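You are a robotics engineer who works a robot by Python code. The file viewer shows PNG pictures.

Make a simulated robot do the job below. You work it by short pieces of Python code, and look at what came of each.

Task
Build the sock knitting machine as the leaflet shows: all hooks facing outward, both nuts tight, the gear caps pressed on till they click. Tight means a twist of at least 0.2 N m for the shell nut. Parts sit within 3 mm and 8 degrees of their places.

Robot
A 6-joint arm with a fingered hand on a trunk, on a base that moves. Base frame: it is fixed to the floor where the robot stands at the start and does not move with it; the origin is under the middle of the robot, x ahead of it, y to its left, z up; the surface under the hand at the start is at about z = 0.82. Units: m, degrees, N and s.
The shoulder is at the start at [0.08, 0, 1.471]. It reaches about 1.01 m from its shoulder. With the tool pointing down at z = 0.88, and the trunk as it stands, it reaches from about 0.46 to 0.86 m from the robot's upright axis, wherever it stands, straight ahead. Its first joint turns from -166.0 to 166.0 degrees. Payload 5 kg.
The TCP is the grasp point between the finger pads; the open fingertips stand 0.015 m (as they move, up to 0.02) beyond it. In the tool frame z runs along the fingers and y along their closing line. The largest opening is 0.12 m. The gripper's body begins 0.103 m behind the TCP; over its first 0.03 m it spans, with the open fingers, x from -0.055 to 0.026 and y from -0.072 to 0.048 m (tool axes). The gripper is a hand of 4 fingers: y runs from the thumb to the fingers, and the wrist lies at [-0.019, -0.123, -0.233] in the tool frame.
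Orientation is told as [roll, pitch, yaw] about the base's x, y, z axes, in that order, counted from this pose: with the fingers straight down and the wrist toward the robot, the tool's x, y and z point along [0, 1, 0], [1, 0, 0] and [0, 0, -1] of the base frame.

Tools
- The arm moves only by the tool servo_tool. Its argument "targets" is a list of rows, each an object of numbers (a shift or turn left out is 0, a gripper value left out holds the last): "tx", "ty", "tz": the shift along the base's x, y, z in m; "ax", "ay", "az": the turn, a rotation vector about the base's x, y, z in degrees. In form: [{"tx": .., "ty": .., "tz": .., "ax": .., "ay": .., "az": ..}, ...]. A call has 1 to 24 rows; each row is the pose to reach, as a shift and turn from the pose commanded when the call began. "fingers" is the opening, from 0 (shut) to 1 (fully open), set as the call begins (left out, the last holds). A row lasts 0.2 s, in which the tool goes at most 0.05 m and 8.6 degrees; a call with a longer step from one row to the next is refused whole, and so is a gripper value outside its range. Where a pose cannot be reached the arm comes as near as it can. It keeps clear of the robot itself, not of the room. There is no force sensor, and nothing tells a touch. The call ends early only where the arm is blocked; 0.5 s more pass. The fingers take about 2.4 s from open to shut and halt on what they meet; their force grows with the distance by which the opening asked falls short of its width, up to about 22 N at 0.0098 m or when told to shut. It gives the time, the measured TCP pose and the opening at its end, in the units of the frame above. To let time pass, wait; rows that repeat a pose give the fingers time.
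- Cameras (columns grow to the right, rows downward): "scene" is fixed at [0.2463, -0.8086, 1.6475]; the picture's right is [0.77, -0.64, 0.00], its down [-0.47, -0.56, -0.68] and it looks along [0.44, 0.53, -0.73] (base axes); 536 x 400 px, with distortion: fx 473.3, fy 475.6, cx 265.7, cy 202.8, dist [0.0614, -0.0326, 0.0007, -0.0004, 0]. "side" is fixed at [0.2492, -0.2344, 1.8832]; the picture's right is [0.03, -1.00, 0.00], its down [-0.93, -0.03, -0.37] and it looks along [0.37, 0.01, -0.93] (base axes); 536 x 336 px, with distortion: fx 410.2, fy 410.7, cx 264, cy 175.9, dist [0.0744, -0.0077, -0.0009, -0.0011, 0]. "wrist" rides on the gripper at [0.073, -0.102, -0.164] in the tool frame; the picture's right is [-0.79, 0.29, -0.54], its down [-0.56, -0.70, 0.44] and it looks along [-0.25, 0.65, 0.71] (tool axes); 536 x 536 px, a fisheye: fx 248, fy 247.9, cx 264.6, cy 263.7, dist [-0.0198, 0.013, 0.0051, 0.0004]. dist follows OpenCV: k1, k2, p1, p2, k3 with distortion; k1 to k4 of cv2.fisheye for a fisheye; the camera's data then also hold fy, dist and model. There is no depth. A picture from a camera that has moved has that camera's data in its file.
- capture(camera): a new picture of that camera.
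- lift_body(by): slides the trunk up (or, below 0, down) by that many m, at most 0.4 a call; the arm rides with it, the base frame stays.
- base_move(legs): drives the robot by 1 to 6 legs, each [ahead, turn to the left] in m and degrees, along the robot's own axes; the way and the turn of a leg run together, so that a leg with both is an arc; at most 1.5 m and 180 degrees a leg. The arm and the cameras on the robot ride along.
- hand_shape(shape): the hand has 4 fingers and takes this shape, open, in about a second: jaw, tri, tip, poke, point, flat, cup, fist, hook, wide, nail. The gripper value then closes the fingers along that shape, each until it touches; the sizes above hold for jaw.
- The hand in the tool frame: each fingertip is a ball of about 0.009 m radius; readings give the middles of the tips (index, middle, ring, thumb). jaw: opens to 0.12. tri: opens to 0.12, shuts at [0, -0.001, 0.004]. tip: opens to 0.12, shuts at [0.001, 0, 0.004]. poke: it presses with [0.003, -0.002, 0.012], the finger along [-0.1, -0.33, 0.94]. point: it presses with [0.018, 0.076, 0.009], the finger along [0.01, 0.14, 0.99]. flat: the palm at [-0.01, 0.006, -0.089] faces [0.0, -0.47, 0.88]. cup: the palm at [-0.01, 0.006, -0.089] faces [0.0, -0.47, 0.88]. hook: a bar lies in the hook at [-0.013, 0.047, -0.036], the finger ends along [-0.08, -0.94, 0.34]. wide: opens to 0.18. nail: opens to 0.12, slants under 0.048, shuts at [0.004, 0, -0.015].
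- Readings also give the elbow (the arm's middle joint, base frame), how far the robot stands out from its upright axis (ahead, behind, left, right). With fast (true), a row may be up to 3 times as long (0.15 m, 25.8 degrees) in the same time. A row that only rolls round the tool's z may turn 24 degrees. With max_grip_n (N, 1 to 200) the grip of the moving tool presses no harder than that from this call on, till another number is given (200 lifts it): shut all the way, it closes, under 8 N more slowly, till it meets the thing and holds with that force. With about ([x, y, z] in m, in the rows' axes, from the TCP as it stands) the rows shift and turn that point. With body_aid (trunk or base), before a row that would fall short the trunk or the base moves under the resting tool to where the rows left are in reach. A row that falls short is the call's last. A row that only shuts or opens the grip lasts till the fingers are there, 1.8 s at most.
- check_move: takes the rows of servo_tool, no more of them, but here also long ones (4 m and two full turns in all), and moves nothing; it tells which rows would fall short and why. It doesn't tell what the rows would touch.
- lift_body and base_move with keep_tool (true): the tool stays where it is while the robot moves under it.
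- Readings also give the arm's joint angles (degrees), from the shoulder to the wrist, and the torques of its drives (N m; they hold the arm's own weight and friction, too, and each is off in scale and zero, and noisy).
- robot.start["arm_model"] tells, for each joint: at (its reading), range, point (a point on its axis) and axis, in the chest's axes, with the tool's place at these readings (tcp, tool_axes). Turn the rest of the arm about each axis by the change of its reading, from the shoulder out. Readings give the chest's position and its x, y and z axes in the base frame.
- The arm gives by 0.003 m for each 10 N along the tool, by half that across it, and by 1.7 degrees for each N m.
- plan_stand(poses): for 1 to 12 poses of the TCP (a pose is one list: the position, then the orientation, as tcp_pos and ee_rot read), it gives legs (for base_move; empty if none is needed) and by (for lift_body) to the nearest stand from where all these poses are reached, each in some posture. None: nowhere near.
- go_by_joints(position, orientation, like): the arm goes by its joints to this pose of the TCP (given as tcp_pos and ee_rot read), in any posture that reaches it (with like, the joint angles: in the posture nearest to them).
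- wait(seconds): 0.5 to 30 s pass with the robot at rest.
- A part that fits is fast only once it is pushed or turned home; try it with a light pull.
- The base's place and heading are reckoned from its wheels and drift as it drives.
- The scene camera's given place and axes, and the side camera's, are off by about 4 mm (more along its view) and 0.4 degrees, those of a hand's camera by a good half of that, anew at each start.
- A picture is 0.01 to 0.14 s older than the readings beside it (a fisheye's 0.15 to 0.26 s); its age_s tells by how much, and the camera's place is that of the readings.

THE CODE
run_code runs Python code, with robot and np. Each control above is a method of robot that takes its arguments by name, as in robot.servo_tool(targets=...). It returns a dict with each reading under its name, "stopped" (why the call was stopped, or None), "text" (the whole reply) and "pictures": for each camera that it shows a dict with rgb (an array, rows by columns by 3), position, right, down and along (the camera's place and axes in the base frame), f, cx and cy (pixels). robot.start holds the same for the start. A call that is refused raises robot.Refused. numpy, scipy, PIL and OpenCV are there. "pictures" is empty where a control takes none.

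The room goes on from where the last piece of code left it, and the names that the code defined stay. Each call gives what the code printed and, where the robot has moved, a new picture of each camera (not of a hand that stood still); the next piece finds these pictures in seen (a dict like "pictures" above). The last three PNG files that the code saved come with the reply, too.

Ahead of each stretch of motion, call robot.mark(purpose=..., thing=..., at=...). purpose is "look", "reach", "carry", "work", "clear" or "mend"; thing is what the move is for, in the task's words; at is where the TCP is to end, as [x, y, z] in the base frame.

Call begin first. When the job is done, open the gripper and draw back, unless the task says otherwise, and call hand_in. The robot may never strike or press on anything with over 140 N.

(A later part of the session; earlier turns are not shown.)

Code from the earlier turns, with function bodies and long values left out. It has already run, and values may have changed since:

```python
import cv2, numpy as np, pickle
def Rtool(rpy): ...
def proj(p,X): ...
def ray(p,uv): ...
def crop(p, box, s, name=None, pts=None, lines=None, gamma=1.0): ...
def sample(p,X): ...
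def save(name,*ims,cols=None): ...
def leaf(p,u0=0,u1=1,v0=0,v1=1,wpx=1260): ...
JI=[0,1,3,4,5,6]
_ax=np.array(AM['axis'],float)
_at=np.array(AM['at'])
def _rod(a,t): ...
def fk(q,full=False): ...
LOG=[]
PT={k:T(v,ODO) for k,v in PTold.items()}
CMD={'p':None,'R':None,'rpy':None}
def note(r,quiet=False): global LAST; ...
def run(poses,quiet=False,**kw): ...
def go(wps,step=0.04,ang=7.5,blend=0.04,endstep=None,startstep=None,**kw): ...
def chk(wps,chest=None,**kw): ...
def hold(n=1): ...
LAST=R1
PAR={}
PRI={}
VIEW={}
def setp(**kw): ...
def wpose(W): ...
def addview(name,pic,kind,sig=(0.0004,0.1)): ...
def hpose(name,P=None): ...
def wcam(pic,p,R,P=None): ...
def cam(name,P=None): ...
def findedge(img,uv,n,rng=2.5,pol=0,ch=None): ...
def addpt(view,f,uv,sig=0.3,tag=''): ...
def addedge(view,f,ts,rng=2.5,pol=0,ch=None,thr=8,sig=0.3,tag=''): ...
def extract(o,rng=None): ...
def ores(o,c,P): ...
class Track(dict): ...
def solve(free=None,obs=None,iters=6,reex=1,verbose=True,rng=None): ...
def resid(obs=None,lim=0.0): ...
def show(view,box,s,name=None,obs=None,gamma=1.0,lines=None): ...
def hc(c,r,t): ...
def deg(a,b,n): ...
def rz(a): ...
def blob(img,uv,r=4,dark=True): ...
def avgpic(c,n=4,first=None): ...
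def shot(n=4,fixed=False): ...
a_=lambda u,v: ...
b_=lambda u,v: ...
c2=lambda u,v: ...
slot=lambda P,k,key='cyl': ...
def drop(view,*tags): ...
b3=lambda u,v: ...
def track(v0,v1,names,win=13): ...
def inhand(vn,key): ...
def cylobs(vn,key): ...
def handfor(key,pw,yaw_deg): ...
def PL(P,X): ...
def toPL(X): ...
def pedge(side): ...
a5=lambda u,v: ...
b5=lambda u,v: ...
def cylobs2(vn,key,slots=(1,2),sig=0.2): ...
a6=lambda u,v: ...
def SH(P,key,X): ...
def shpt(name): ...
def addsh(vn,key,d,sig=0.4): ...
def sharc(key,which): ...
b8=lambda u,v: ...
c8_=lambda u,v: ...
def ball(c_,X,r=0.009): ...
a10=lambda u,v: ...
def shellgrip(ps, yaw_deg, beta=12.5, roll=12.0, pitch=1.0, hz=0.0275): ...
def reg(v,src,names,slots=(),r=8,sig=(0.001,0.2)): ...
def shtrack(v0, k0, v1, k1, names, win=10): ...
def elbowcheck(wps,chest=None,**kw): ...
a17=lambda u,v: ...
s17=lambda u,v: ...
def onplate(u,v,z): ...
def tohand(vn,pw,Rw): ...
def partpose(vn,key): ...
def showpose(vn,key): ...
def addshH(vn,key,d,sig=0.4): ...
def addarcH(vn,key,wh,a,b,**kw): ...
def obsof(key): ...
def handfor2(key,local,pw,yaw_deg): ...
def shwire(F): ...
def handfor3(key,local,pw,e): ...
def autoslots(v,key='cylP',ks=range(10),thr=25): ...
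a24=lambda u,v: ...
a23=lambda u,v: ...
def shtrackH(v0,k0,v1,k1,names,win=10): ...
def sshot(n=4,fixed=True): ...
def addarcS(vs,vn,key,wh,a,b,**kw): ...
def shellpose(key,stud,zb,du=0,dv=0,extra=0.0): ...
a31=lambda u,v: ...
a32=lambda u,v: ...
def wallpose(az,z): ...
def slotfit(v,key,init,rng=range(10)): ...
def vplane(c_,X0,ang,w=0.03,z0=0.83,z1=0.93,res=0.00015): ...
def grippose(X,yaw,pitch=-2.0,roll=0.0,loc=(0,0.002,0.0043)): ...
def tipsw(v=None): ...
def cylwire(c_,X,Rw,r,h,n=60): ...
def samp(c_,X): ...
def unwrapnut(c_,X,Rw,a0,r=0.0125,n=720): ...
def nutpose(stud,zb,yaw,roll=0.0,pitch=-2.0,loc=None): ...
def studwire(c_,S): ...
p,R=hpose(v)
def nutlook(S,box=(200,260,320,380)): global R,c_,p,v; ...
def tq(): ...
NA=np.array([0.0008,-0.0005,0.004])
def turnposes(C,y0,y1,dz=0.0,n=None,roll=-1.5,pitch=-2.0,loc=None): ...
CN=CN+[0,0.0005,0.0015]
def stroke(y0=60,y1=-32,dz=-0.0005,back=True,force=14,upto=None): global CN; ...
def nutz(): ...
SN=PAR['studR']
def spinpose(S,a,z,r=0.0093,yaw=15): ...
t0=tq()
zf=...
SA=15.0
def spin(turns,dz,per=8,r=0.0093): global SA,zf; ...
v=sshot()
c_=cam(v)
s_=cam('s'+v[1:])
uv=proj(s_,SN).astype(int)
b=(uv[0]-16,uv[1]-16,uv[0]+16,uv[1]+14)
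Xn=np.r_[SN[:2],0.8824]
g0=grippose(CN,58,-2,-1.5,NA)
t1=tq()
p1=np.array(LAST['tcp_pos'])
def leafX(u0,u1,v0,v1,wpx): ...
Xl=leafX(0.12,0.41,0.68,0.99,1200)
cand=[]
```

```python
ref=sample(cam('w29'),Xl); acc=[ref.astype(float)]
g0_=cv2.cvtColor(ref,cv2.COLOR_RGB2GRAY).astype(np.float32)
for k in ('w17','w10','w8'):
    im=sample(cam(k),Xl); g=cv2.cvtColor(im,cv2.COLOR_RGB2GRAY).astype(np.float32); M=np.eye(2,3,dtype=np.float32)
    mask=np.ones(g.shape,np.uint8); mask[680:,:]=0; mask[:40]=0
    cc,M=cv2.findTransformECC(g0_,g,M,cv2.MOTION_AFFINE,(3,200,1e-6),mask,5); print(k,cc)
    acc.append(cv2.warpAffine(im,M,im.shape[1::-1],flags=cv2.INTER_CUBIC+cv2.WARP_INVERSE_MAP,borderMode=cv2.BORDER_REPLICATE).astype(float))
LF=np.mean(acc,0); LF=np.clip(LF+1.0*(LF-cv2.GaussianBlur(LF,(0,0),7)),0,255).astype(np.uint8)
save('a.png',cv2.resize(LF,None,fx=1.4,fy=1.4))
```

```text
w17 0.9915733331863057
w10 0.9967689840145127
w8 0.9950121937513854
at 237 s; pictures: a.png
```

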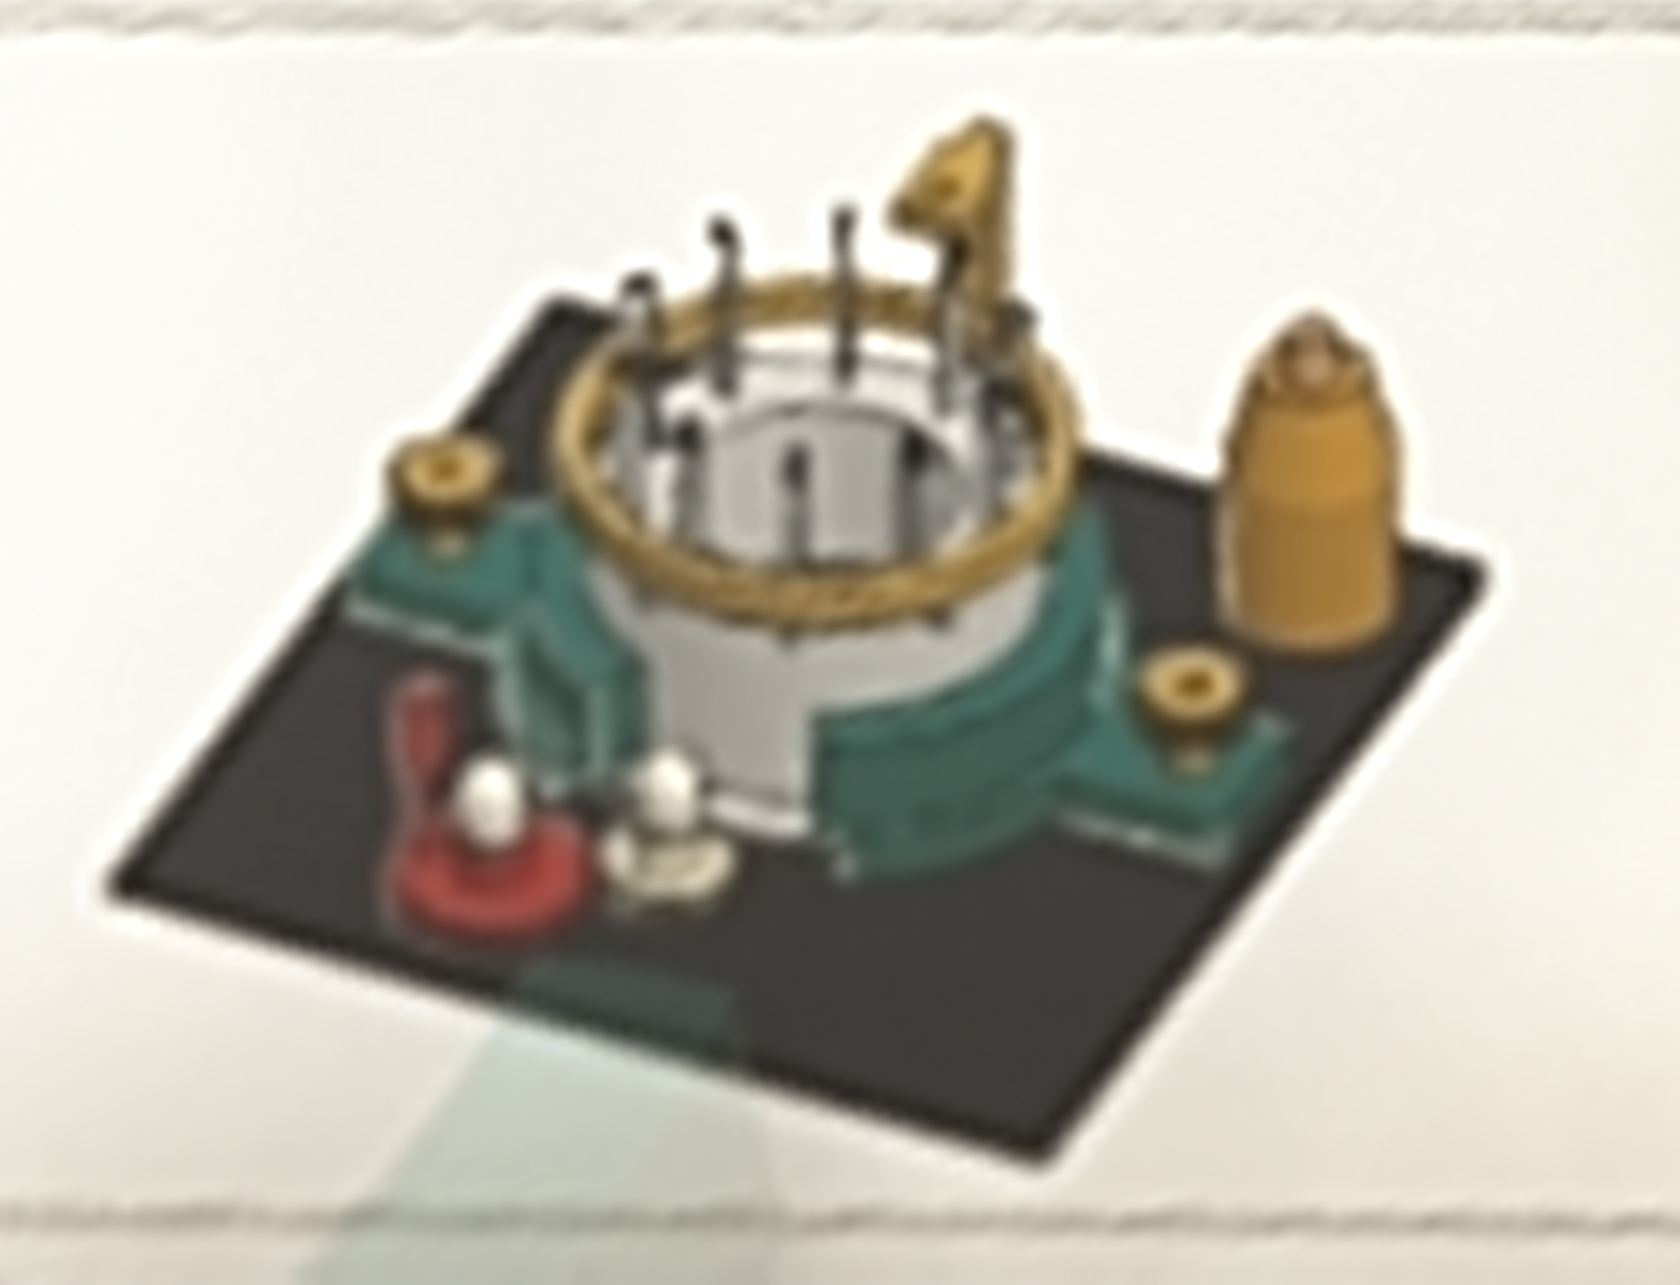

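```python
def wrench(r,base=None):
    q=np.array(r['joint angles']); pp,RR,pts,axs=fk(q,True); hd=np.arctan2(r['chest axes'][0][1],r['chest axes'][0][0])
    J=np.r_[np.cross(axs,pp-pts).T,axs.T]; t=(np.array(r['joint torques'])-base)[JI]
    w=np.linalg.solve(J.T,t); return np.r_[rz(hd)@w[:3],rz(hd)@w[3:]]
for r in LOG[-42:]:
    if r['time_s']>195: print(r['time_s'],r['ee_rot'][2],r['grip_width'],r['fingertips'][0],r['fingertips'][3],r['joint torques'])
```

```text
195.4 57.6 0.0239 [0.0014, 0.0175, 0.0034] [0.0006, -0.0198, 0.0031] [0.81, 13.21, -0.11, 9.65, 0.96, 0.84, 0.02]
196.1 57.6 0.0239 [0.0014, 0.0175, 0.0034] [0.0006, -0.0198, 0.0031] [0.41, 13.51, -0.26, 9.91, 0.96, 0.81, 0.03]
196.6 57.6 0.0239 [0.0014, 0.0175, 0.0034] [0.0006, -0.0198, 0.0031] [0.15, 13.7, -0.28, 10.06, 0.98, 0.8, 0.07]
197.1 57.6 0.0239 [0.0014, 0.0175, 0.0034] [0.0006, -0.0198, 0.0031] [0.46, 13.34, -0.33, 9.72, 1.01, 0.8, 0.07]
197.6 57.6 0.0239 [0.0014, 0.0175, 0.0034] [-0.0003, -0.0199, 0.0025] [-1.05, 11.48, -0.14, 8.99, 1.15, 0.33, 0.17]
198.1 57.6 0.0239 [0.0014, 0.0175, 0.0034] [-0.0003, -0.0199, 0.0025] [-1.5, 11.17, -0.24, 8.96, 1.24, 0.29, 0.15]
199.8 13.9 0.0239 [0.0008, 0.019, 0.0046] [-0.0008, -0.0197, 0.002] [1.45, 8.47, -0.21, 10.37, 0.01, 0.7, -0.03]
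200.3 13.9 0.0239 [0.0008, 0.019, 0.0046] [-0.0001, -0.0198, 0.0014] [0.76, 8.71, -0.14, 10.01, -0.02, 0.64, 0.01]
201.8 -30.3 0.0239 [0.0008, 0.019, 0.0046] [0.0006, -0.0182, 0.0021] [-0.38, 10.19, -0.35, 8.06, -0.33, 0.11, 0.03]
202.3 -30.3 0.0239 [0.0008, 0.019, 0.0046] [0.0006, -0.0182, 0.0021] [-0.14, 10.28, -0.11, 8.38, -0.32, 0.02, -0.05]
203.8 -30.0 0.0338 [0.001, 0.0257, 0.0047] [0.0, -0.0267, 0.0028] [0.2, 12.85, -0.17, 10.22, -0.62, 0.82, 0.05]
206.1 13.7 0.0347 [0.001, 0.0257, 0.0047] [-0.0001, -0.0267, 0.0031] [-0.06, 11.07, -0.19, 10.27, 0.13, 1.13, 0.08]
206.6 13.7 0.0347 [0.001, 0.0257, 0.0047] [-0.0001, -0.0267, 0.0031] [0.43, 10.68, -0.19, 10.47, 0.18, 1.22, 0.09]
208.3 59.9 0.0347 [0.001, 0.0257, 0.0047] [-0.0001, -0.0267, 0.0031] [0.86, 13.09, -0.29, 10.28, 0.86, 0.75, 0.01]
209.8 59.8 0.0226 [0.0001, 0.0173, 0.0044] [-0.0001, -0.0205, 0.0028] [0.3, 14.12, -0.24, 10.3, 0.98, 0.83, 0.11]
212.6 -32.2 0.0228 [0.001, 0.0195, 0.0053] [0.001, -0.0195, 0.0032] [-0.05, 9.65, 0.09, 9.07, -0.67, -0.35, -0.12]
214.1 -32.0 0.0349 [0.0017, 0.0258, 0.0049] [0.0004, -0.0257, 0.0025] [0.53, 13.08, -0.44, 10.06, -0.5, 0.8, 0.0]
217.0 60.1 0.0335 [0.0017, 0.0258, 0.0049] [0.0006, -0.027, 0.0034] [0.43, 13.98, -0.15, 9.41, 0.87, 0.81, 0.11]
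218.5 59.9 0.0226 [0.0016, 0.0183, 0.0037] [-0.0001, -0.0205, 0.0027] [-0.68, 13.92, -0.27, 10.16, 1.15, 0.75, 0.16]
221.4 -32.1 0.022 [0.0013, 0.0189, 0.0055] [0.0, -0.0191, 0.0028] [0.84, 11.56, -0.36, 9.45, -0.6, 0.3, -0.06]
222.9 -32.0 0.0332 [0.0007, 0.0258, 0.0044] [0.0, -0.026, 0.0027] [-0.12, 12.81, -0.16, 9.69, -0.63, 0.76, 0.11]
224.5 14.1 0.0342 [0.0007, 0.0258, 0.0044] [0.0, -0.0263, 0.0031] [0.54, 10.85, -0.38, 10.26, 0.18, 1.27, 0.05]
225.0 13.9 0.0342 [0.0007, 0.0258, 0.0044] [0.0, -0.0263, 0.0031] [0.01, 9.78, -0.22, 10.61, 0.1, 1.24, 0.08]
226.2 14.9 0.0342 [0.0007, 0.0258, 0.0044] [0.0, -0.0263, 0.0031] [0.56, 9.9, -0.33, 10.18, 0.29, 1.24, 0.0]
226.7 14.9 0.0345 [0.0012, 0.0254, 0.005] [0.0, -0.0263, 0.0031] [0.6, 7.07, -0.05, 8.25, 0.27, 0.73, -0.01]
231.9 14.6 0.0335 [0.0016, 0.0196, 0.0027] [0.0, -0.0263, 0.0031] [-2.13, 10.52, -0.22, 8.73, 1.25, 1.9, 0.22]
232.4 14.7 0.0329 [0.0007, 0.0211, 0.0037] [0.0, -0.0263, 0.0031] [-2.74, 10.79, -0.15, 8.74, 1.08, 2.14, 0.26]
234.6 57.9 0.0364 [0.0007, 0.0274, 0.0054] [0.0, -0.0263, 0.0031] [-0.34, 12.97, -0.18, 10.16, 0.86, 0.74, 0.09]
236.1 57.8 0.0198 [0.0014, 0.0184, 0.0048] [0.0001, -0.0196, 0.0032] [1.37, 13.26, -0.2, 10.31, 0.67, 0.48, 0.01]
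236.8 57.8 0.0187 [0.0014, 0.0184, 0.0048] [0.0001, -0.0196, 0.0032] [1.68, 14.33, -0.09, 11.48, 0.91, 0.73, 0.02]
237.3 57.8 0.0187 [0.0014, 0.0184, 0.0048] [0.0001, -0.0196, 0.0032] [1.57, 14.45, -0.16, 11.04, 0.86, 0.67, 0.05]
at 237 s; pictures: none, as the robot has not moved
```

```python
BASE={-31.5:np.mean([[0.53,13.08,-0.44,10.06,-0.5,0.8,0.0],[-0.12,12.81,-0.16,9.69,-0.63,0.76,0.11],[0.2,12.85,-0.17,10.22,-0.62,0.82,0.05]],0),14:np.array([0.2,10.6,-0.25,10.4,0.14,1.21,0.075]),59:np.array([0.3,13.4,-0.2,10.0,0.87,0.77,0.07])}
# gravity model from all logged readings (robust fit)
def gfeat(r):
    q=np.array(r['joint angles']); pp,RR,pts,axs=fk(q,True)
    R_=np.eye(3); Rs=[]
    for i in JI:
        a=_ax[i]/np.linalg.norm(_ax[i]); R_=R_@_rod(a,np.radians(q[i]-_at[i])); Rs.append(R_)
    g=np.array([0,0,1.]); F=[]
    for j in range(6):
        w=np.cross(g,axs[j]); F.append(np.r_[1,np.concatenate([w@Rs[k] for k in range(j,6)])])
    return F
RL=[r for r in LOG if 'joint torques' in r]; FF=[gfeat(r) for r in RL]; GM=[]
for j in range(6):
    A_=np.array([f[j] for f in FF]); y=np.array([r['joint torques'][JI[j]] for r in RL]); w=np.ones(len(y))
    for it in range(15):
        x=np.linalg.solve(A_.T@(A_*w[:,None])+1e-4*np.eye(A_.shape[1]),A_.T@(w*y)); e=y-A_@x; s=1.48*np.median(abs(e)); w=1/(1+(e/(1.5*s))**2)**2
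    GM.append((x,s)); print(j,len(y),round(s,3))
def wrench(r=None,loc=(0,0,0.004),mz=True,tqs=None):
    r=r or LAST; q=np.array(r['joint angles']); pp,RR,pts,axs=fk(q,True); pp=pp+RR@np.array(loc); hd=np.arctan2(r['chest axes'][0][1],r['chest axes'][0][0])
    F=gfeat(r); t=np.array([(r['joint torques'] if tqs is None else tqs)[JI[j]]-F[j]@GM[j][0] for j in range(6)]); s=np.array([g[1] for g in GM])
    J=np.c_[np.cross(axs,pp-pts),axs[:,2]] if mz else np.cross(axs,pp-pts)
    A_=J/s[:,None]; w=np.linalg.lstsq(A_,t/s,rcond=None)[0]; sd=np.sqrt(np.diag(np.linalg.inv(A_.T@A_)))
    w[:3]=rz(hd)@w[:3]; return w,sd
for r in LOG[-32:]: print(r['time_s'],r['ee_rot'][2],r['grip_width'],wrench(r)[0].round(2))
print(wrench()[1])
```

```text
0 127 0.32
1 127 0.631
2 127 0.44
3 127 0.066
4 127 0.105
5 127 0.046
194.5 57.7 0.0234 [ 0.02 -0.13  0.14 -0.03]
195.4 57.6 0.0239 [ 0.11 -0.06 -0.04  0.03]
196.1 57.6 0.0239 [ 0.08  0.06 -0.06  0.02]
196.6 57.6 0.0239 [-0.03  0.21  0.06 -0.01]
197.1 57.6 0.0239 [-0.02  0.33 -0.18 -0.02]
197.6 57.6 0.0239 [-1.15  2.26 -3.24 -0.05]
198.1 57.6 0.0239 [-1.13  2.86 -3.81 -0.01]
199.8 13.9 0.0239 [-2.54 -1.49  0.35 -0.  ]
200.3 13.9 0.0239 [-2.28 -1.23 -0.44 -0.05]
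201.8 -30.3 0.0239 [-1.88  0.02 -2.87 -0.1 ]
202.3 -30.3 0.0239 [-2.49 -0.19 -2.43 -0.03]
203.8 -30.0 0.0338 [-0.62  0.3   1.01 -0.01]
206.1 13.7 0.0347 [-0.36  0.08 -0.11 -0.04]
206.6 13.7 0.0347 [-0.27  0.15  0.15 -0.05]
208.3 59.9 0.0347 [-0.19 -0.86  0.55  0.02]
209.8 59.8 0.0226 [-0.03 -0.09  0.71 -0.07]
212.6 -32.2 0.0228 [-4.56 -1.26 -0.15 -0.04]
214.1 -32.0 0.0349 [-0.27  0.35  0.01  0.06]
217.0 60.1 0.0335 [ 0.37  0.17 -0.87 -0.1 ]
218.5 59.9 0.0226 [-0.08  1.27 -0.45 -0.08]
221.4 -32.1 0.022 [-1.5  -0.77 -1.    0.02]
222.9 -32.0 0.0332 [-0.51  0.46  0.55 -0.08]
224.5 14.1 0.0342 [ 0.22  0.13 -0.2  -0.  ]
225.0 13.9 0.0342 [-0.29 -0.07  0.14 -0.04]
226.2 14.9 0.0342 [-0.05 -0.1   0.13  0.07]
226.7 14.9 0.0345 [ 0.16  0.32 -4.63  0.03]
231.9 14.6 0.0335 [ 4.44  5.45 -4.74  0.07]
232.4 14.7 0.0329 [ 5.8   5.5  -5.35  0.02]
234.6 57.9 0.0364 [ 0.05  0.42 -1.08 -0.05]
236.1 57.8 0.0198 [-1.48 -2.36  1.67  0.01]
236.8 57.8 0.0187 [-1.49 -2.79  4.84  0.02]
237.3 57.8 0.0187 [-1.47 -2.55  4.02 -0.01]
[0.5688 0.4475 0.948  0.0533]
at 237 s; pictures: none, as the robot has not moved
```

```python
CN=CMD['p']+Rtool(CMD['rpy'])@NA+[0.0003,0.0003,-0.003]
def W(): 
    w,sd=wrench(); return w.round(2)
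def tstroke(y0,ys,force=18,lim=0.33):
    y=y0
    for y1 in ys:
        run(turnposes(CN,y,y1),quiet=True,max_grip_n=force,fingers=0.0); y=y1; w=W()
        print('t',LAST['time_s'],'yaw',LAST['ee_rot'][2],'w',LAST['grip_width'],'wrench',w,'tips',LAST['fingertips'][0],LAST['fingertips'][3])
        if w[3]<-lim: return True
    return False
tstroke(58,[28,-2,-32])
```

```text
t 238.6 yaw 27.9 w 0.0188 wrench [-1.42 -1.76  1.44  0.02] tips [0.0033, 0.0181, 0.0048] [-0.0006, -0.0198, 0.0028]
t 239.8 yaw -2.1 w 0.0187 wrench [-4.4  -0.6   0.4  -0.02] tips [0.0033, 0.0181, 0.0048] [-0.0004, -0.02, 0.003]
t 241.1 yaw -32.0 w 0.0187 wrench [-3.23  2.25  1.06 -0.06] tips [0.0033, 0.0181, 0.0048] [0.0023, -0.0195, 0.0029]
at 241 s; pictures: scene, wrist, side
```

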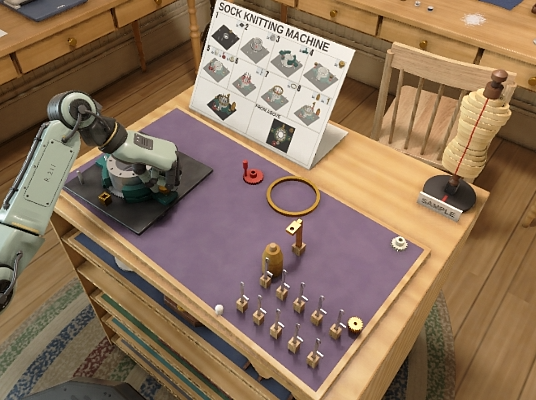

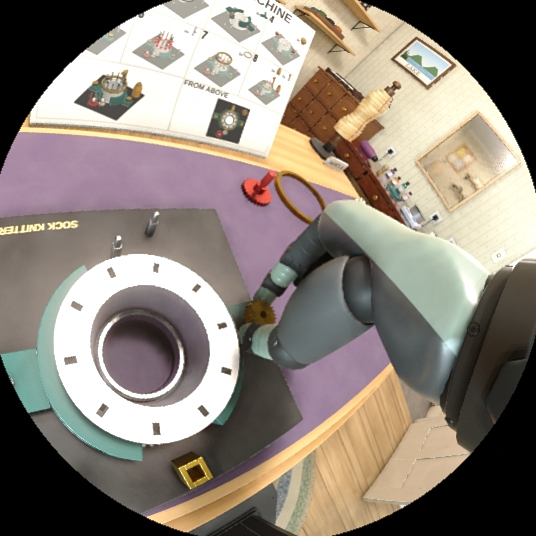

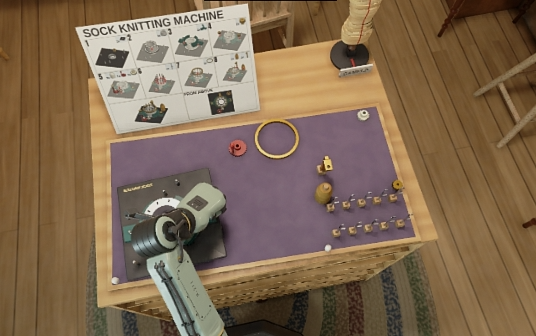

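```python
CN=CN+[0.0006,0.0001,-0.0003]
def cycle(force=18,y0=60,y1=-32,dz=-0.00025):
    global CN
    run(hold(1),quiet=True,fingers=0.28)
    run(turnposes(CN,CMD['rpy'][2],y0),quiet=True)
    run(hold(1),quiet=True,fingers=0.0,max_grip_n=force); print('grip',LAST['grip_width'],W())
    r=tstroke(y0,[y1],force); CN=CN+[0,0,dz]; return W()[3]
for i in range(3):
    if cycle()<-0.13: break
```

```text
grip 0.021 [ 1.43  2.26 -0.79 -0.05]
t 249.9 yaw -32.3 w 0.0209 wrench [ 0.77  0.5  -0.24  0.03] tips [0.0007, 0.0191, 0.0047] [0.0013, -0.019, 0.003]
grip 0.0231 [-0.34 -0.63  0.66  0.01]
t 258.4 yaw -32.5 w 0.0206 wrench [-3.79  1.82  1.9  -0.07] tips [0.0015, 0.0183, 0.0047] [0.0007, -0.0197, 0.0025]
grip 0.0224 [ 0.19  0.33  0.36 -0.  ]
t 267.1 yaw -32.3 w 0.0204 wrench [-3.12  2.03  2.4   0.04] tips [0.0018, 0.018, 0.0047] [0.0011, -0.0203, 0.0025]
at 267 s; pictures: scene, wrist, side
```

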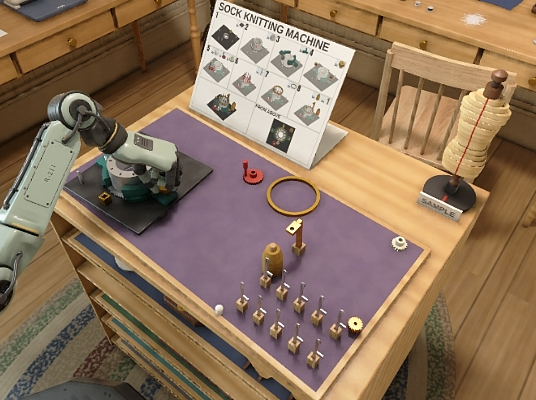

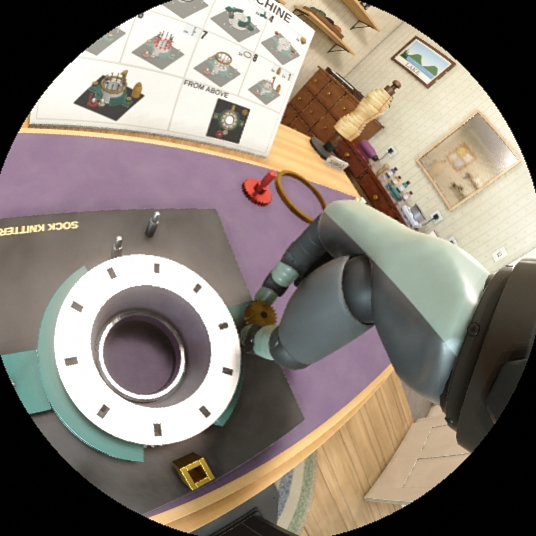

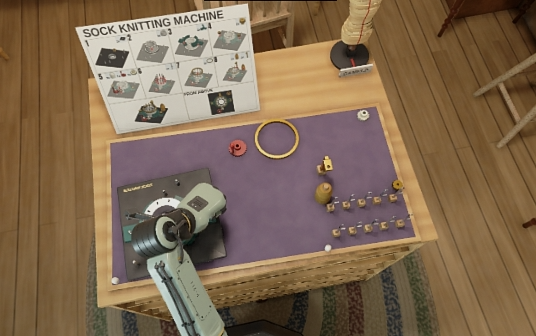

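```python
nutlook(SN); print(W())
save('b.png',*[crop(cam(k),(238,290,288,340),12,gamma=0.6) for k in ('w48',v)],*[crop(cam(k),(150,170,182,202),18.75,gamma=0.6) for k in ('s48','s'+v[1:])],cols=2)
```

```text
w53 hand-tcp mm [ 0.3 -0.  -0.9] rot [ -1.29  -2.28 -32.21] [ -1.2  -2.5 -32.2]
slots 10 hand-cmd [ 0.5 -1.4 -0.8] w 0.0204 tq [-1.64, 13.08, -0.04, 9.99, -0.18, 0.6, 0.09]
hole uv [263.4537 313.9909] on stud axis: z 0.8816 miss mm [0.6 0.2] in tool [ 0.8 -0.4 -2.9]
[-2.87  2.47  2.34 -0.06]
at 268 s; pictures: scene, wrist, side, a.png, b.png
```

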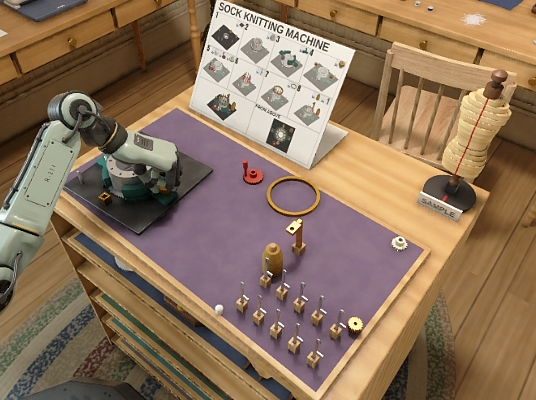

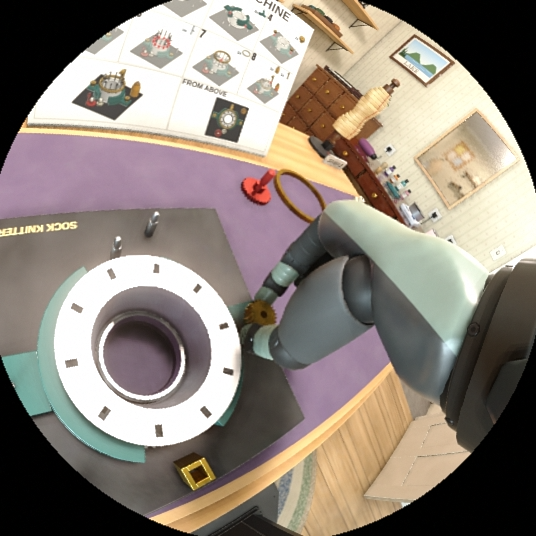

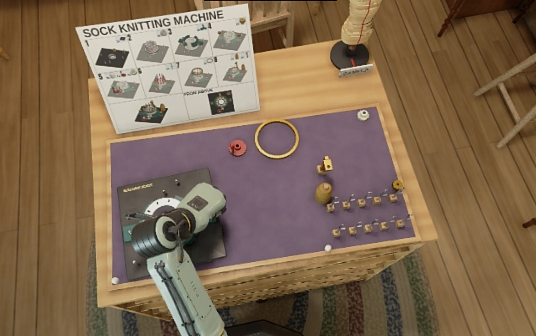

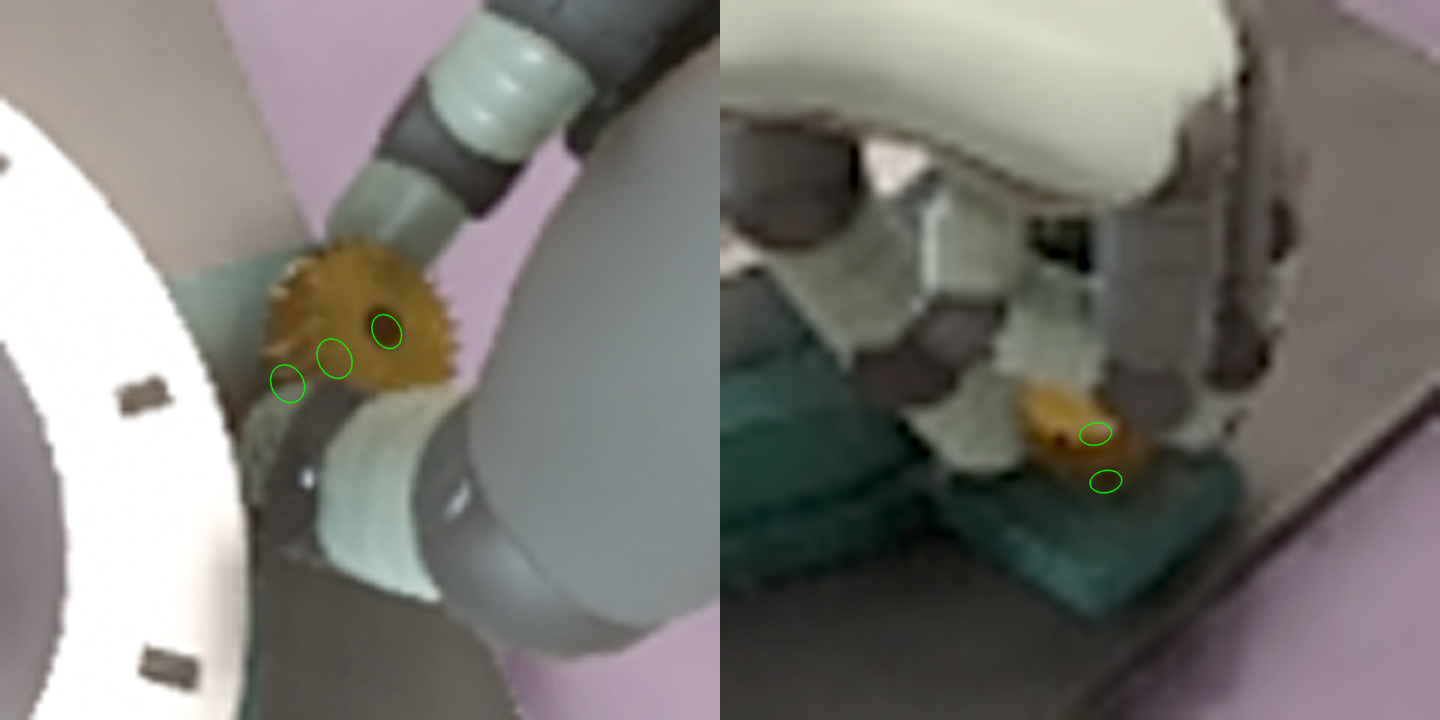

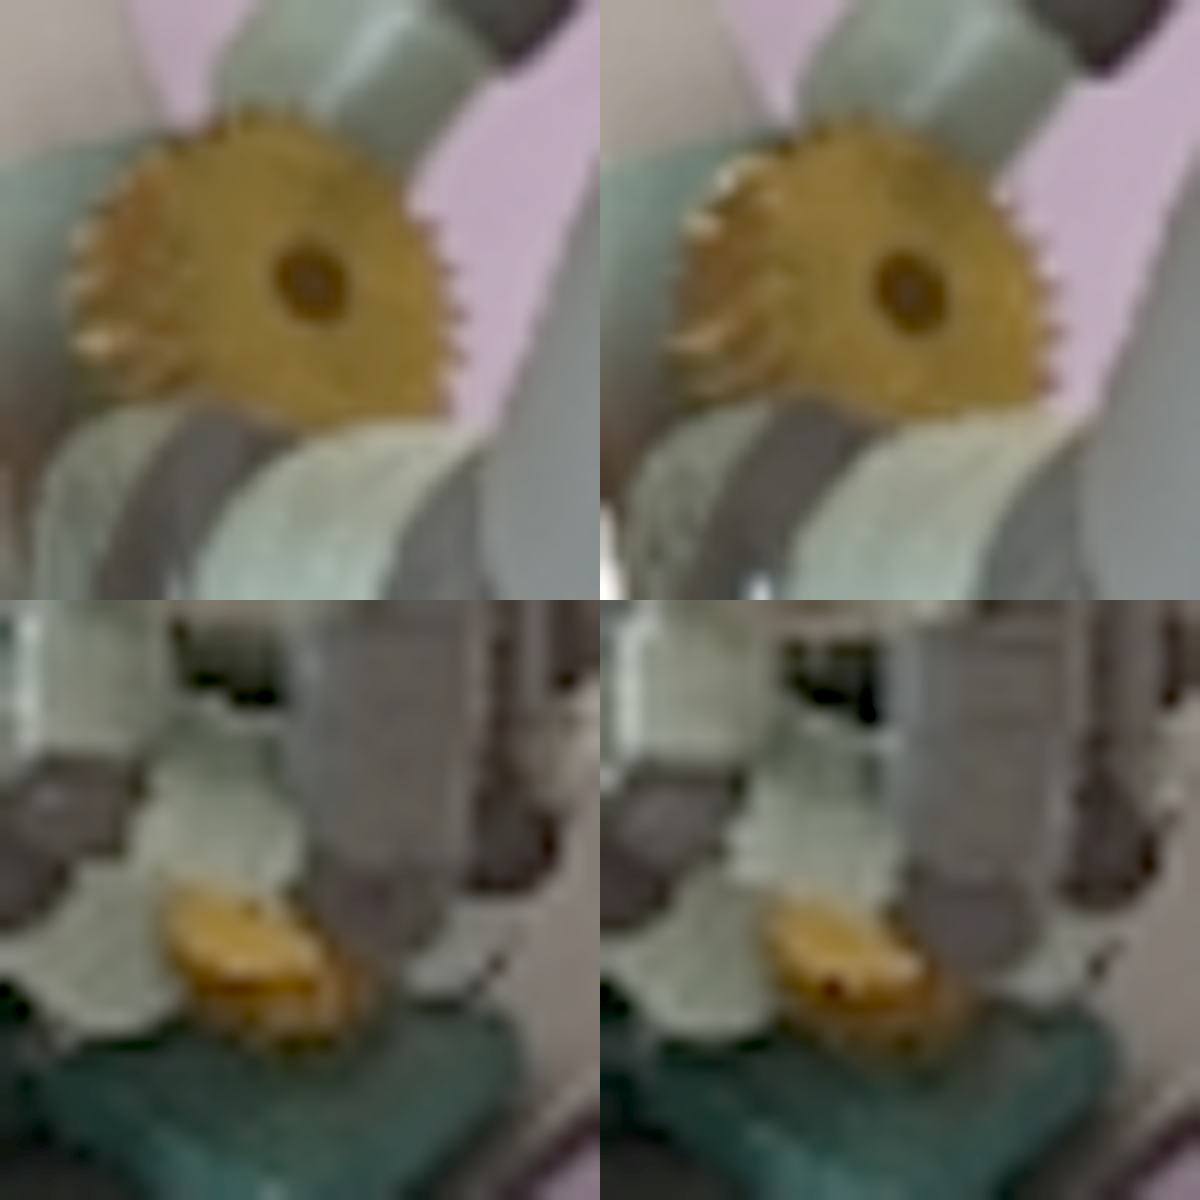

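```python
for i in range(4):
    if cycle()<-0.13: break
nutlook(SN); print(W())
```

```text
grip 0.0211 [ 0.57 -0.64  2.12 -0.01]
t 277.2 yaw -32.0 w 0.0203 wrench [-3.78  2.54  4.55 -0.1 ] tips [0.0011, 0.018, 0.0045] [0.0001, -0.0195, 0.0025]
grip 0.0226 [-0.42 -0.56 -0.46 -0.01]
t 285.9 yaw -32.1 w 0.0211 wrench [-1.53  3.43  4.09 -0.06] tips [0.0034, 0.018, 0.0058] [0.0013, -0.0204, 0.0039]
grip 0.0202 [-0.01  1.61 -0.52 -0.02]
t 294.6 yaw -32.3 w 0.0196 wrench [-3.04  2.31  4.51 -0.08] tips [0.0011, 0.0182, 0.0051] [0.0009, -0.0205, 0.0027]
grip 0.0197 [-0.28  1.24  0.24 -0.03]
t 303.3 yaw -32.3 w 0.0181 wrench [-2.09  3.79  2.24 -0.07] tips [0.0018, 0.018, 0.0047] [0.002, -0.0202, 0.0037]
w54 hand-tcp mm [-0.3  0.1  1.9] rot [ -1.55  -2.12 -32.28] [ -1.6  -2.2 -32.4]
slots 10 hand-cmd [ 0.9 -1.8 -0.3] w 0.0182 tq [-2.44, 13.5, -0.16, 9.77, 0.0, 0.74, 0.13]
hole uv [262.9334 314.7954] on stud axis: z 0.8806 miss mm [0.4 0.2] in tool [ 0.8 -1.  -2.4]
[-2.67  3.44  2.36 -0.06]
at 304 s; pictures: scene, wrist, side, a.png
```

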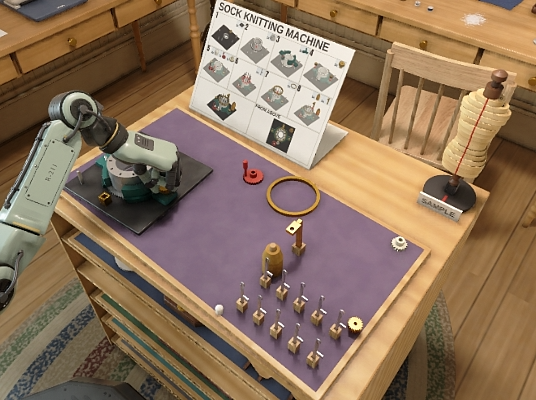

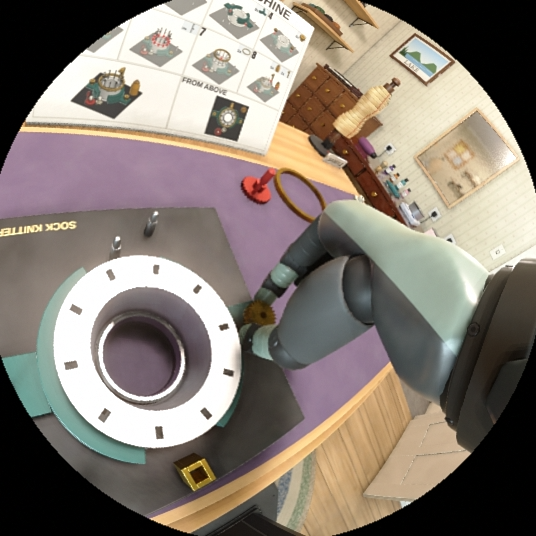

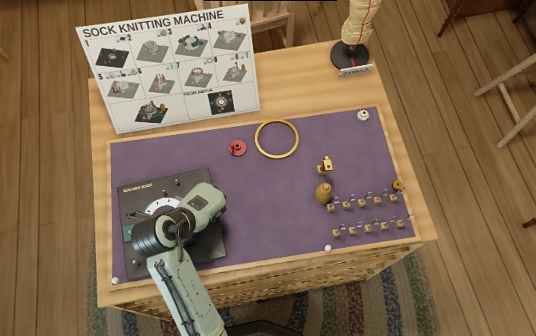

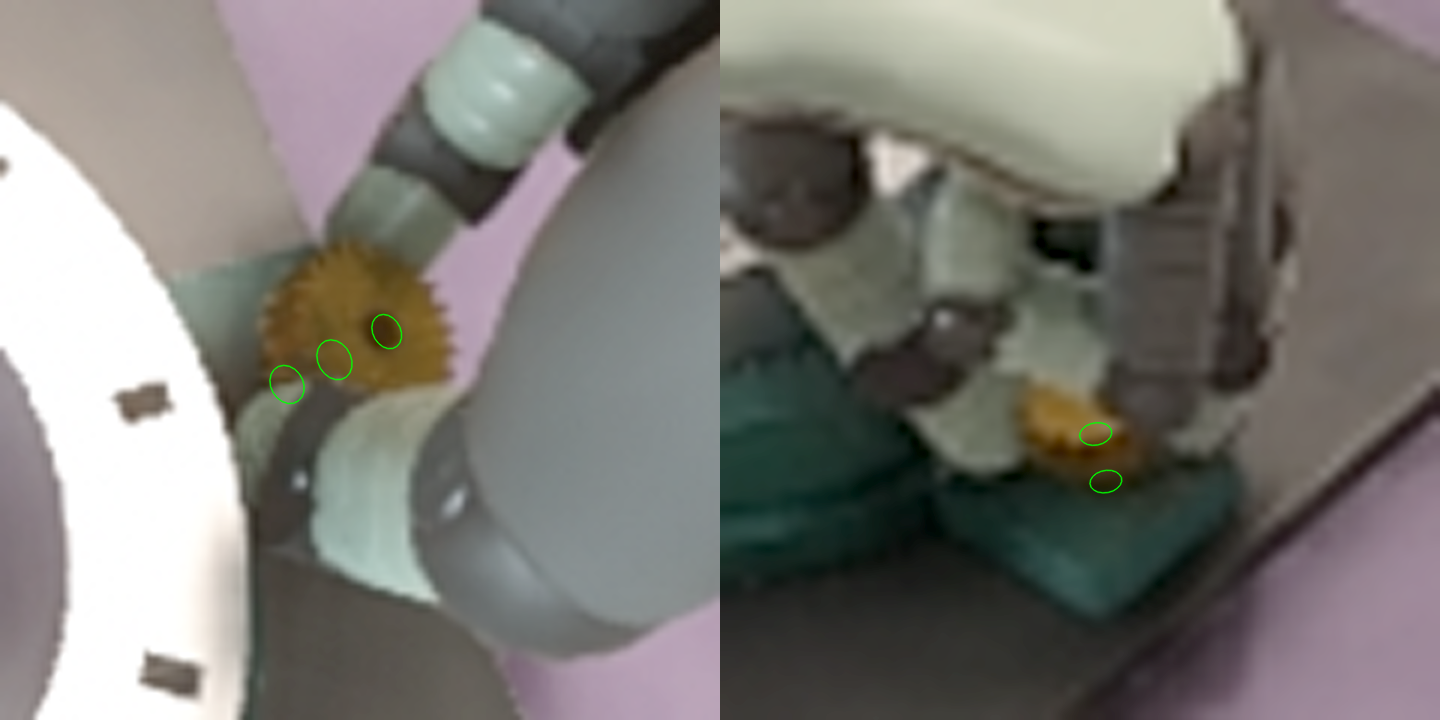

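```python
print(CN,CMD)
FI=np.array([0.001,0.0252,0.0046]); FT=np.array([0.0,-0.0258,0.003])
def lens(C,yaw,cycles,dz,wall=+1,Ri=0.0178,Rt=0.0189,aw=48,ao=62,na=4):
    # wall=+1: the shell wall lies on the tool's +x side
    e=np.array([0,-2.0,yaw]); R=Rtool(e); out=[]
    ap,am=(aw,ao) if wall>0 else (ao,aw)
    one=[]
    for a in np.linspace(ap,-am,na+1): one.append(np.array([Ri*np.sin(np.radians(a)),Ri*np.cos(np.radians(a))])-FI[:2])
    two=[]
    for a in np.linspace(-am,ap,na+1): two.append(np.array([Rt*np.sin(np.radians(a)),-Rt*np.cos(np.radians(a))])-FT[:2])
    pts=one+[0.5*(one[-1]+two[0])+[-0.0025,0]]+two+[0.5*(two[-1]+one[0])+[0.002,0]]
    N=len(pts)*cycles
    for k in range(N):
        q=pts[k%len(pts)]; X=C+rz(np.radians(yaw))@np.array([q[1],q[0],0])+[0,0,dz*(k+1)/N]
        out.append((X-R@np.array([0,0,0.004]),e))
    return out
ps=lens(CN,15,2,-0.0016)
print(np.array([(rz(np.radians(-15))@(p_-CN))*1e3 for p_,e_ in ps[:12]]).round(1))
```

```text
[ 0.548  -0.0743  0.8743] {'p': array([ 0.548 , -0.0751,  0.8785]), 'R': None, 'rpy': array([ -1.5,  -2. , -32. ])}
[[-13.4  12.2   3.9]
 [ -8.7   5.2   3.9]
 [ -7.7  -3.2   3.8]
 [-10.7 -11.1   3.7]
 [-17.  -16.7   3.7]
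 [ -0.1 -19.2   3.6]
 [ 16.8 -16.7   3.5]
 [ 10.1 -10.7   3.5]
 [  6.9  -2.3   3.4]
 [  8.    6.6   3.3]
 [ 13.   14.    3.3]
 [ -0.2  15.1   3.2]]
at 304 s; pictures: none, as the robot has not moved
```

```python
CL=np.array([0.5478,-0.0755,0.8758])
run(hold(1),quiet=True,fingers=0.27,max_grip_n=18)
ps0=turnposes(CL,-32,15,roll=0.0); e=ps0[-1][1]
ps0+= [(ps0[-1][0]+rz(np.radians(15))@np.array([-0.002,0.011,0]),e)]
run(ps0,quiet=True); print(LAST['fingertips'],LAST['grip_width'],W())
run(lens(CL,15,2,-0.0016)); print(LAST['fingertips'],W())
def nutz2(S,zg):
    global v,c_,p,R
    v=sshot(); c_=cam(v); n=autoslots(v,'cylU'); PRI['v_'+v]=(np.zeros(6),np.array([.0007]*3+[np.radians(.15)]*3))
    if n: solve(['v_'+v],verbose=False)
    c_=cam(v); p,R=hpose(v); ims=[]
    for c,rr,hb,sc in ((c_,5.5,40,8),(cam('s'+v[1:]),2.8,20,16)):
        uv=blob(c['rgb'],proj(c,np.r_[S[:2],zg]),rr); r=ray(c,uv); t=np.linalg.lstsq(r[:2,None],S[:2]-c['position'][:2],rcond=None)[0][0]; X=c['position']+t*r
        print('z %.4f'%X[2],'miss',((X-S)[:2]*1e3).round(1)); u=uv.astype(int); ims.append(crop(c,(u[0]-hb,u[1]-hb,u[0]+hb,u[1]+hb),sc,pts=uv,gamma=0.7))
    print('hand-cmd',((p-CMD['p'])*1e3).round(1),'slots',n); save('a.png',*ims)
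nutz2(SN,0.879)
```

```text
[[0.0007, 0.0264, 0.0046], [-0.0114, -0.0043, -0.0552], [-0.0337, -0.0087, -0.0658], [0.0003, -0.0259, 0.003]] 0.035 [ 0.4   0.11 -0.81 -0.08]
t 312.4 stop None tcp [0.5443, -0.062, 0.8787] [0.0, -2.1, 14.8] err mm [ 0.6 -1.1  0.5] w 0.0331 q [-2.0, -5.3, 0.0, 124.1, 0.1, -79.7, 0.0] tq [0.77, 11.24, -0.3, 10.1, 0.27, 1.14, 0.04] chest z 1.3848
  TEXT: ["joints allow a turn about the tool's z of: [80.0, -90.0]"]
[[0.0018, 0.0247, 0.0049], [-0.0114, -0.0043, -0.0552], [-0.0337, -0.0087, -0.0658], [0.0003, -0.0259, 0.003]] [-0.15  0.02 -0.31  0.01]
w55 hand-tcp mm [-0.7 -0.5 -0.6] rot [-0.03 -1.97 14.82] [ 0.  -2.1 14.7]
z 0.8800 miss [0.1 0.2]
z 0.8796 miss [ 0.4 -0.2]
hand-cmd [ 0.6 -1.   0.2] slots 10
at 313 s; pictures: scene, wrist, side, a.png
```

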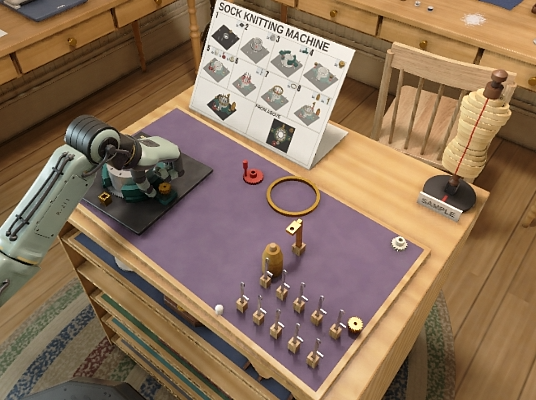

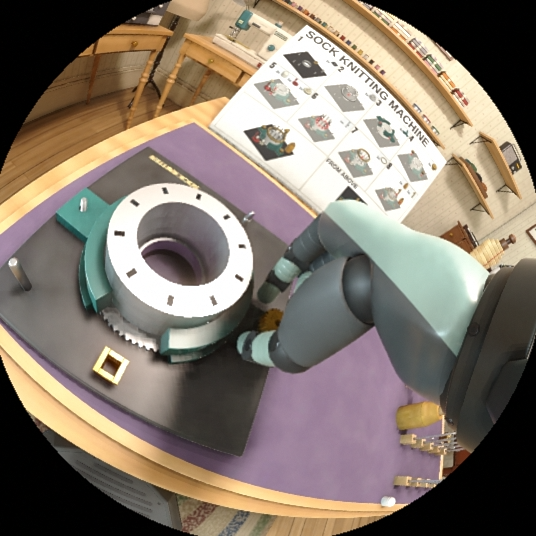

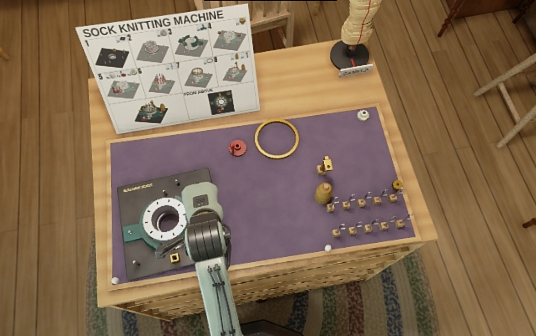

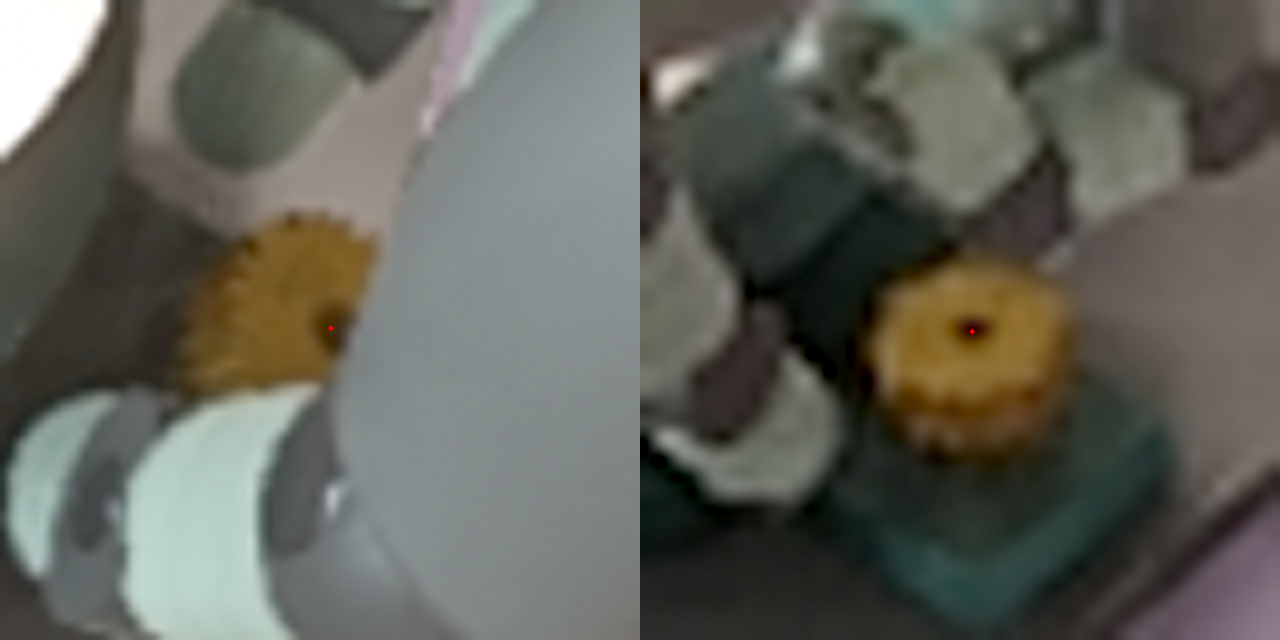

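```python
CN=np.array([0.5481,-0.0750,0.8748])
ps=[grippose(CN+rz(np.radians(15))@np.array([0,0.004,0]),20,-2,-0.5,NA)]+turnposes(CN,20,60)
run(ps,quiet=True,fingers=0.28)
run(hold(1),quiet=True,fingers=0.0,max_grip_n=18); print('grip',LAST['grip_width'],W())
tstroke(60,[30,0,-32])
```

```text
grip 0.0198 [ 0.49  1.57 -0.88 -0.04]
t 317.4 yaw 29.9 w 0.0199 wrench [-0.76  1.84  1.52 -0.04] tips [0.003, 0.0185, 0.0052] [-0.0001, -0.0206, 0.0027]
t 318.6 yaw 0.0 w 0.0203 wrench [-1.41  1.23  1.8  -0.07] tips [0.0013, 0.0175, 0.0047] [0.0005, -0.0201, 0.0033]
t 320.1 yaw -32.2 w 0.0204 wrench [ 0.72  2.24  0.44 -0.1 ] tips [0.0015, 0.0193, 0.0055] [0.0012, -0.0199, 0.0022]
at 320 s; pictures: scene, wrist, side
```

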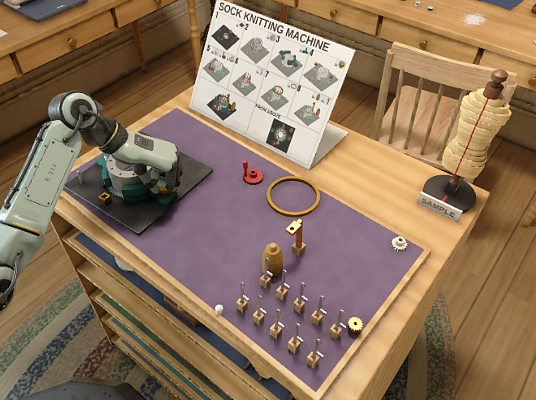

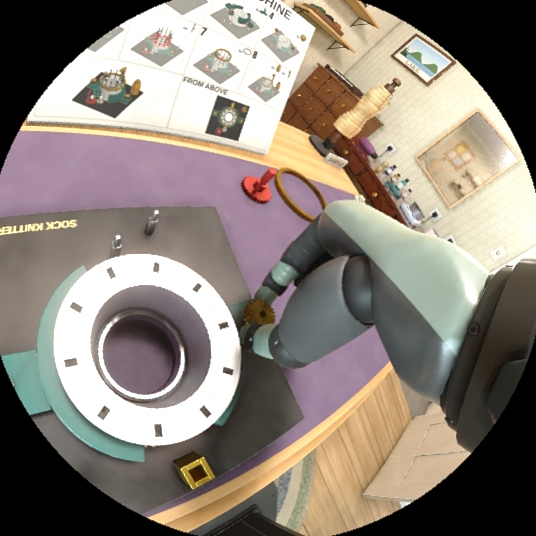

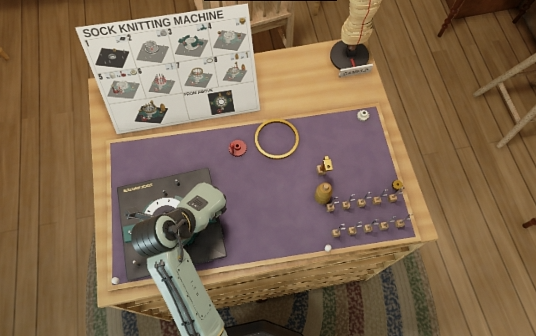

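```python
def Wavg(n=4):
    T_=[]
    for i in range(n):
        note(robot.wait(seconds=0.5),quiet=True); T_.append(tq())
    return wrench(tqs=np.mean(T_,0))[0].round(2)
nutlook(SN); print(W())
save('b.png',*[crop(cam(k),(238,290,288,340),12,gamma=0.6) for k in ('w54',v)],*[crop(cam(k),(150,170,182,202),18.75,gamma=0.6) for k in ('s54','s'+v[1:])],cols=2)
```

```text
w56 hand-tcp mm [-0.5  0.1  0.5] rot [ -1.47  -2.02 -32.  ] [ -1.4  -2.1 -32.1]
slots 10 hand-cmd [ 0.1 -0.8 -0.8] w 0.0204 tq [-0.6, 13.74, -0.23, 10.1, -0.42, 1.29, 0.19]
hole uv [262.9951 313.8237] on stud axis: z 0.8803 miss mm [0.6 0.3] in tool [ 1.  -0.2 -2.4]
[ 1.07  1.82  0.7  -0.05]
at 321 s; pictures: scene, wrist, side, a.png, b.png
```

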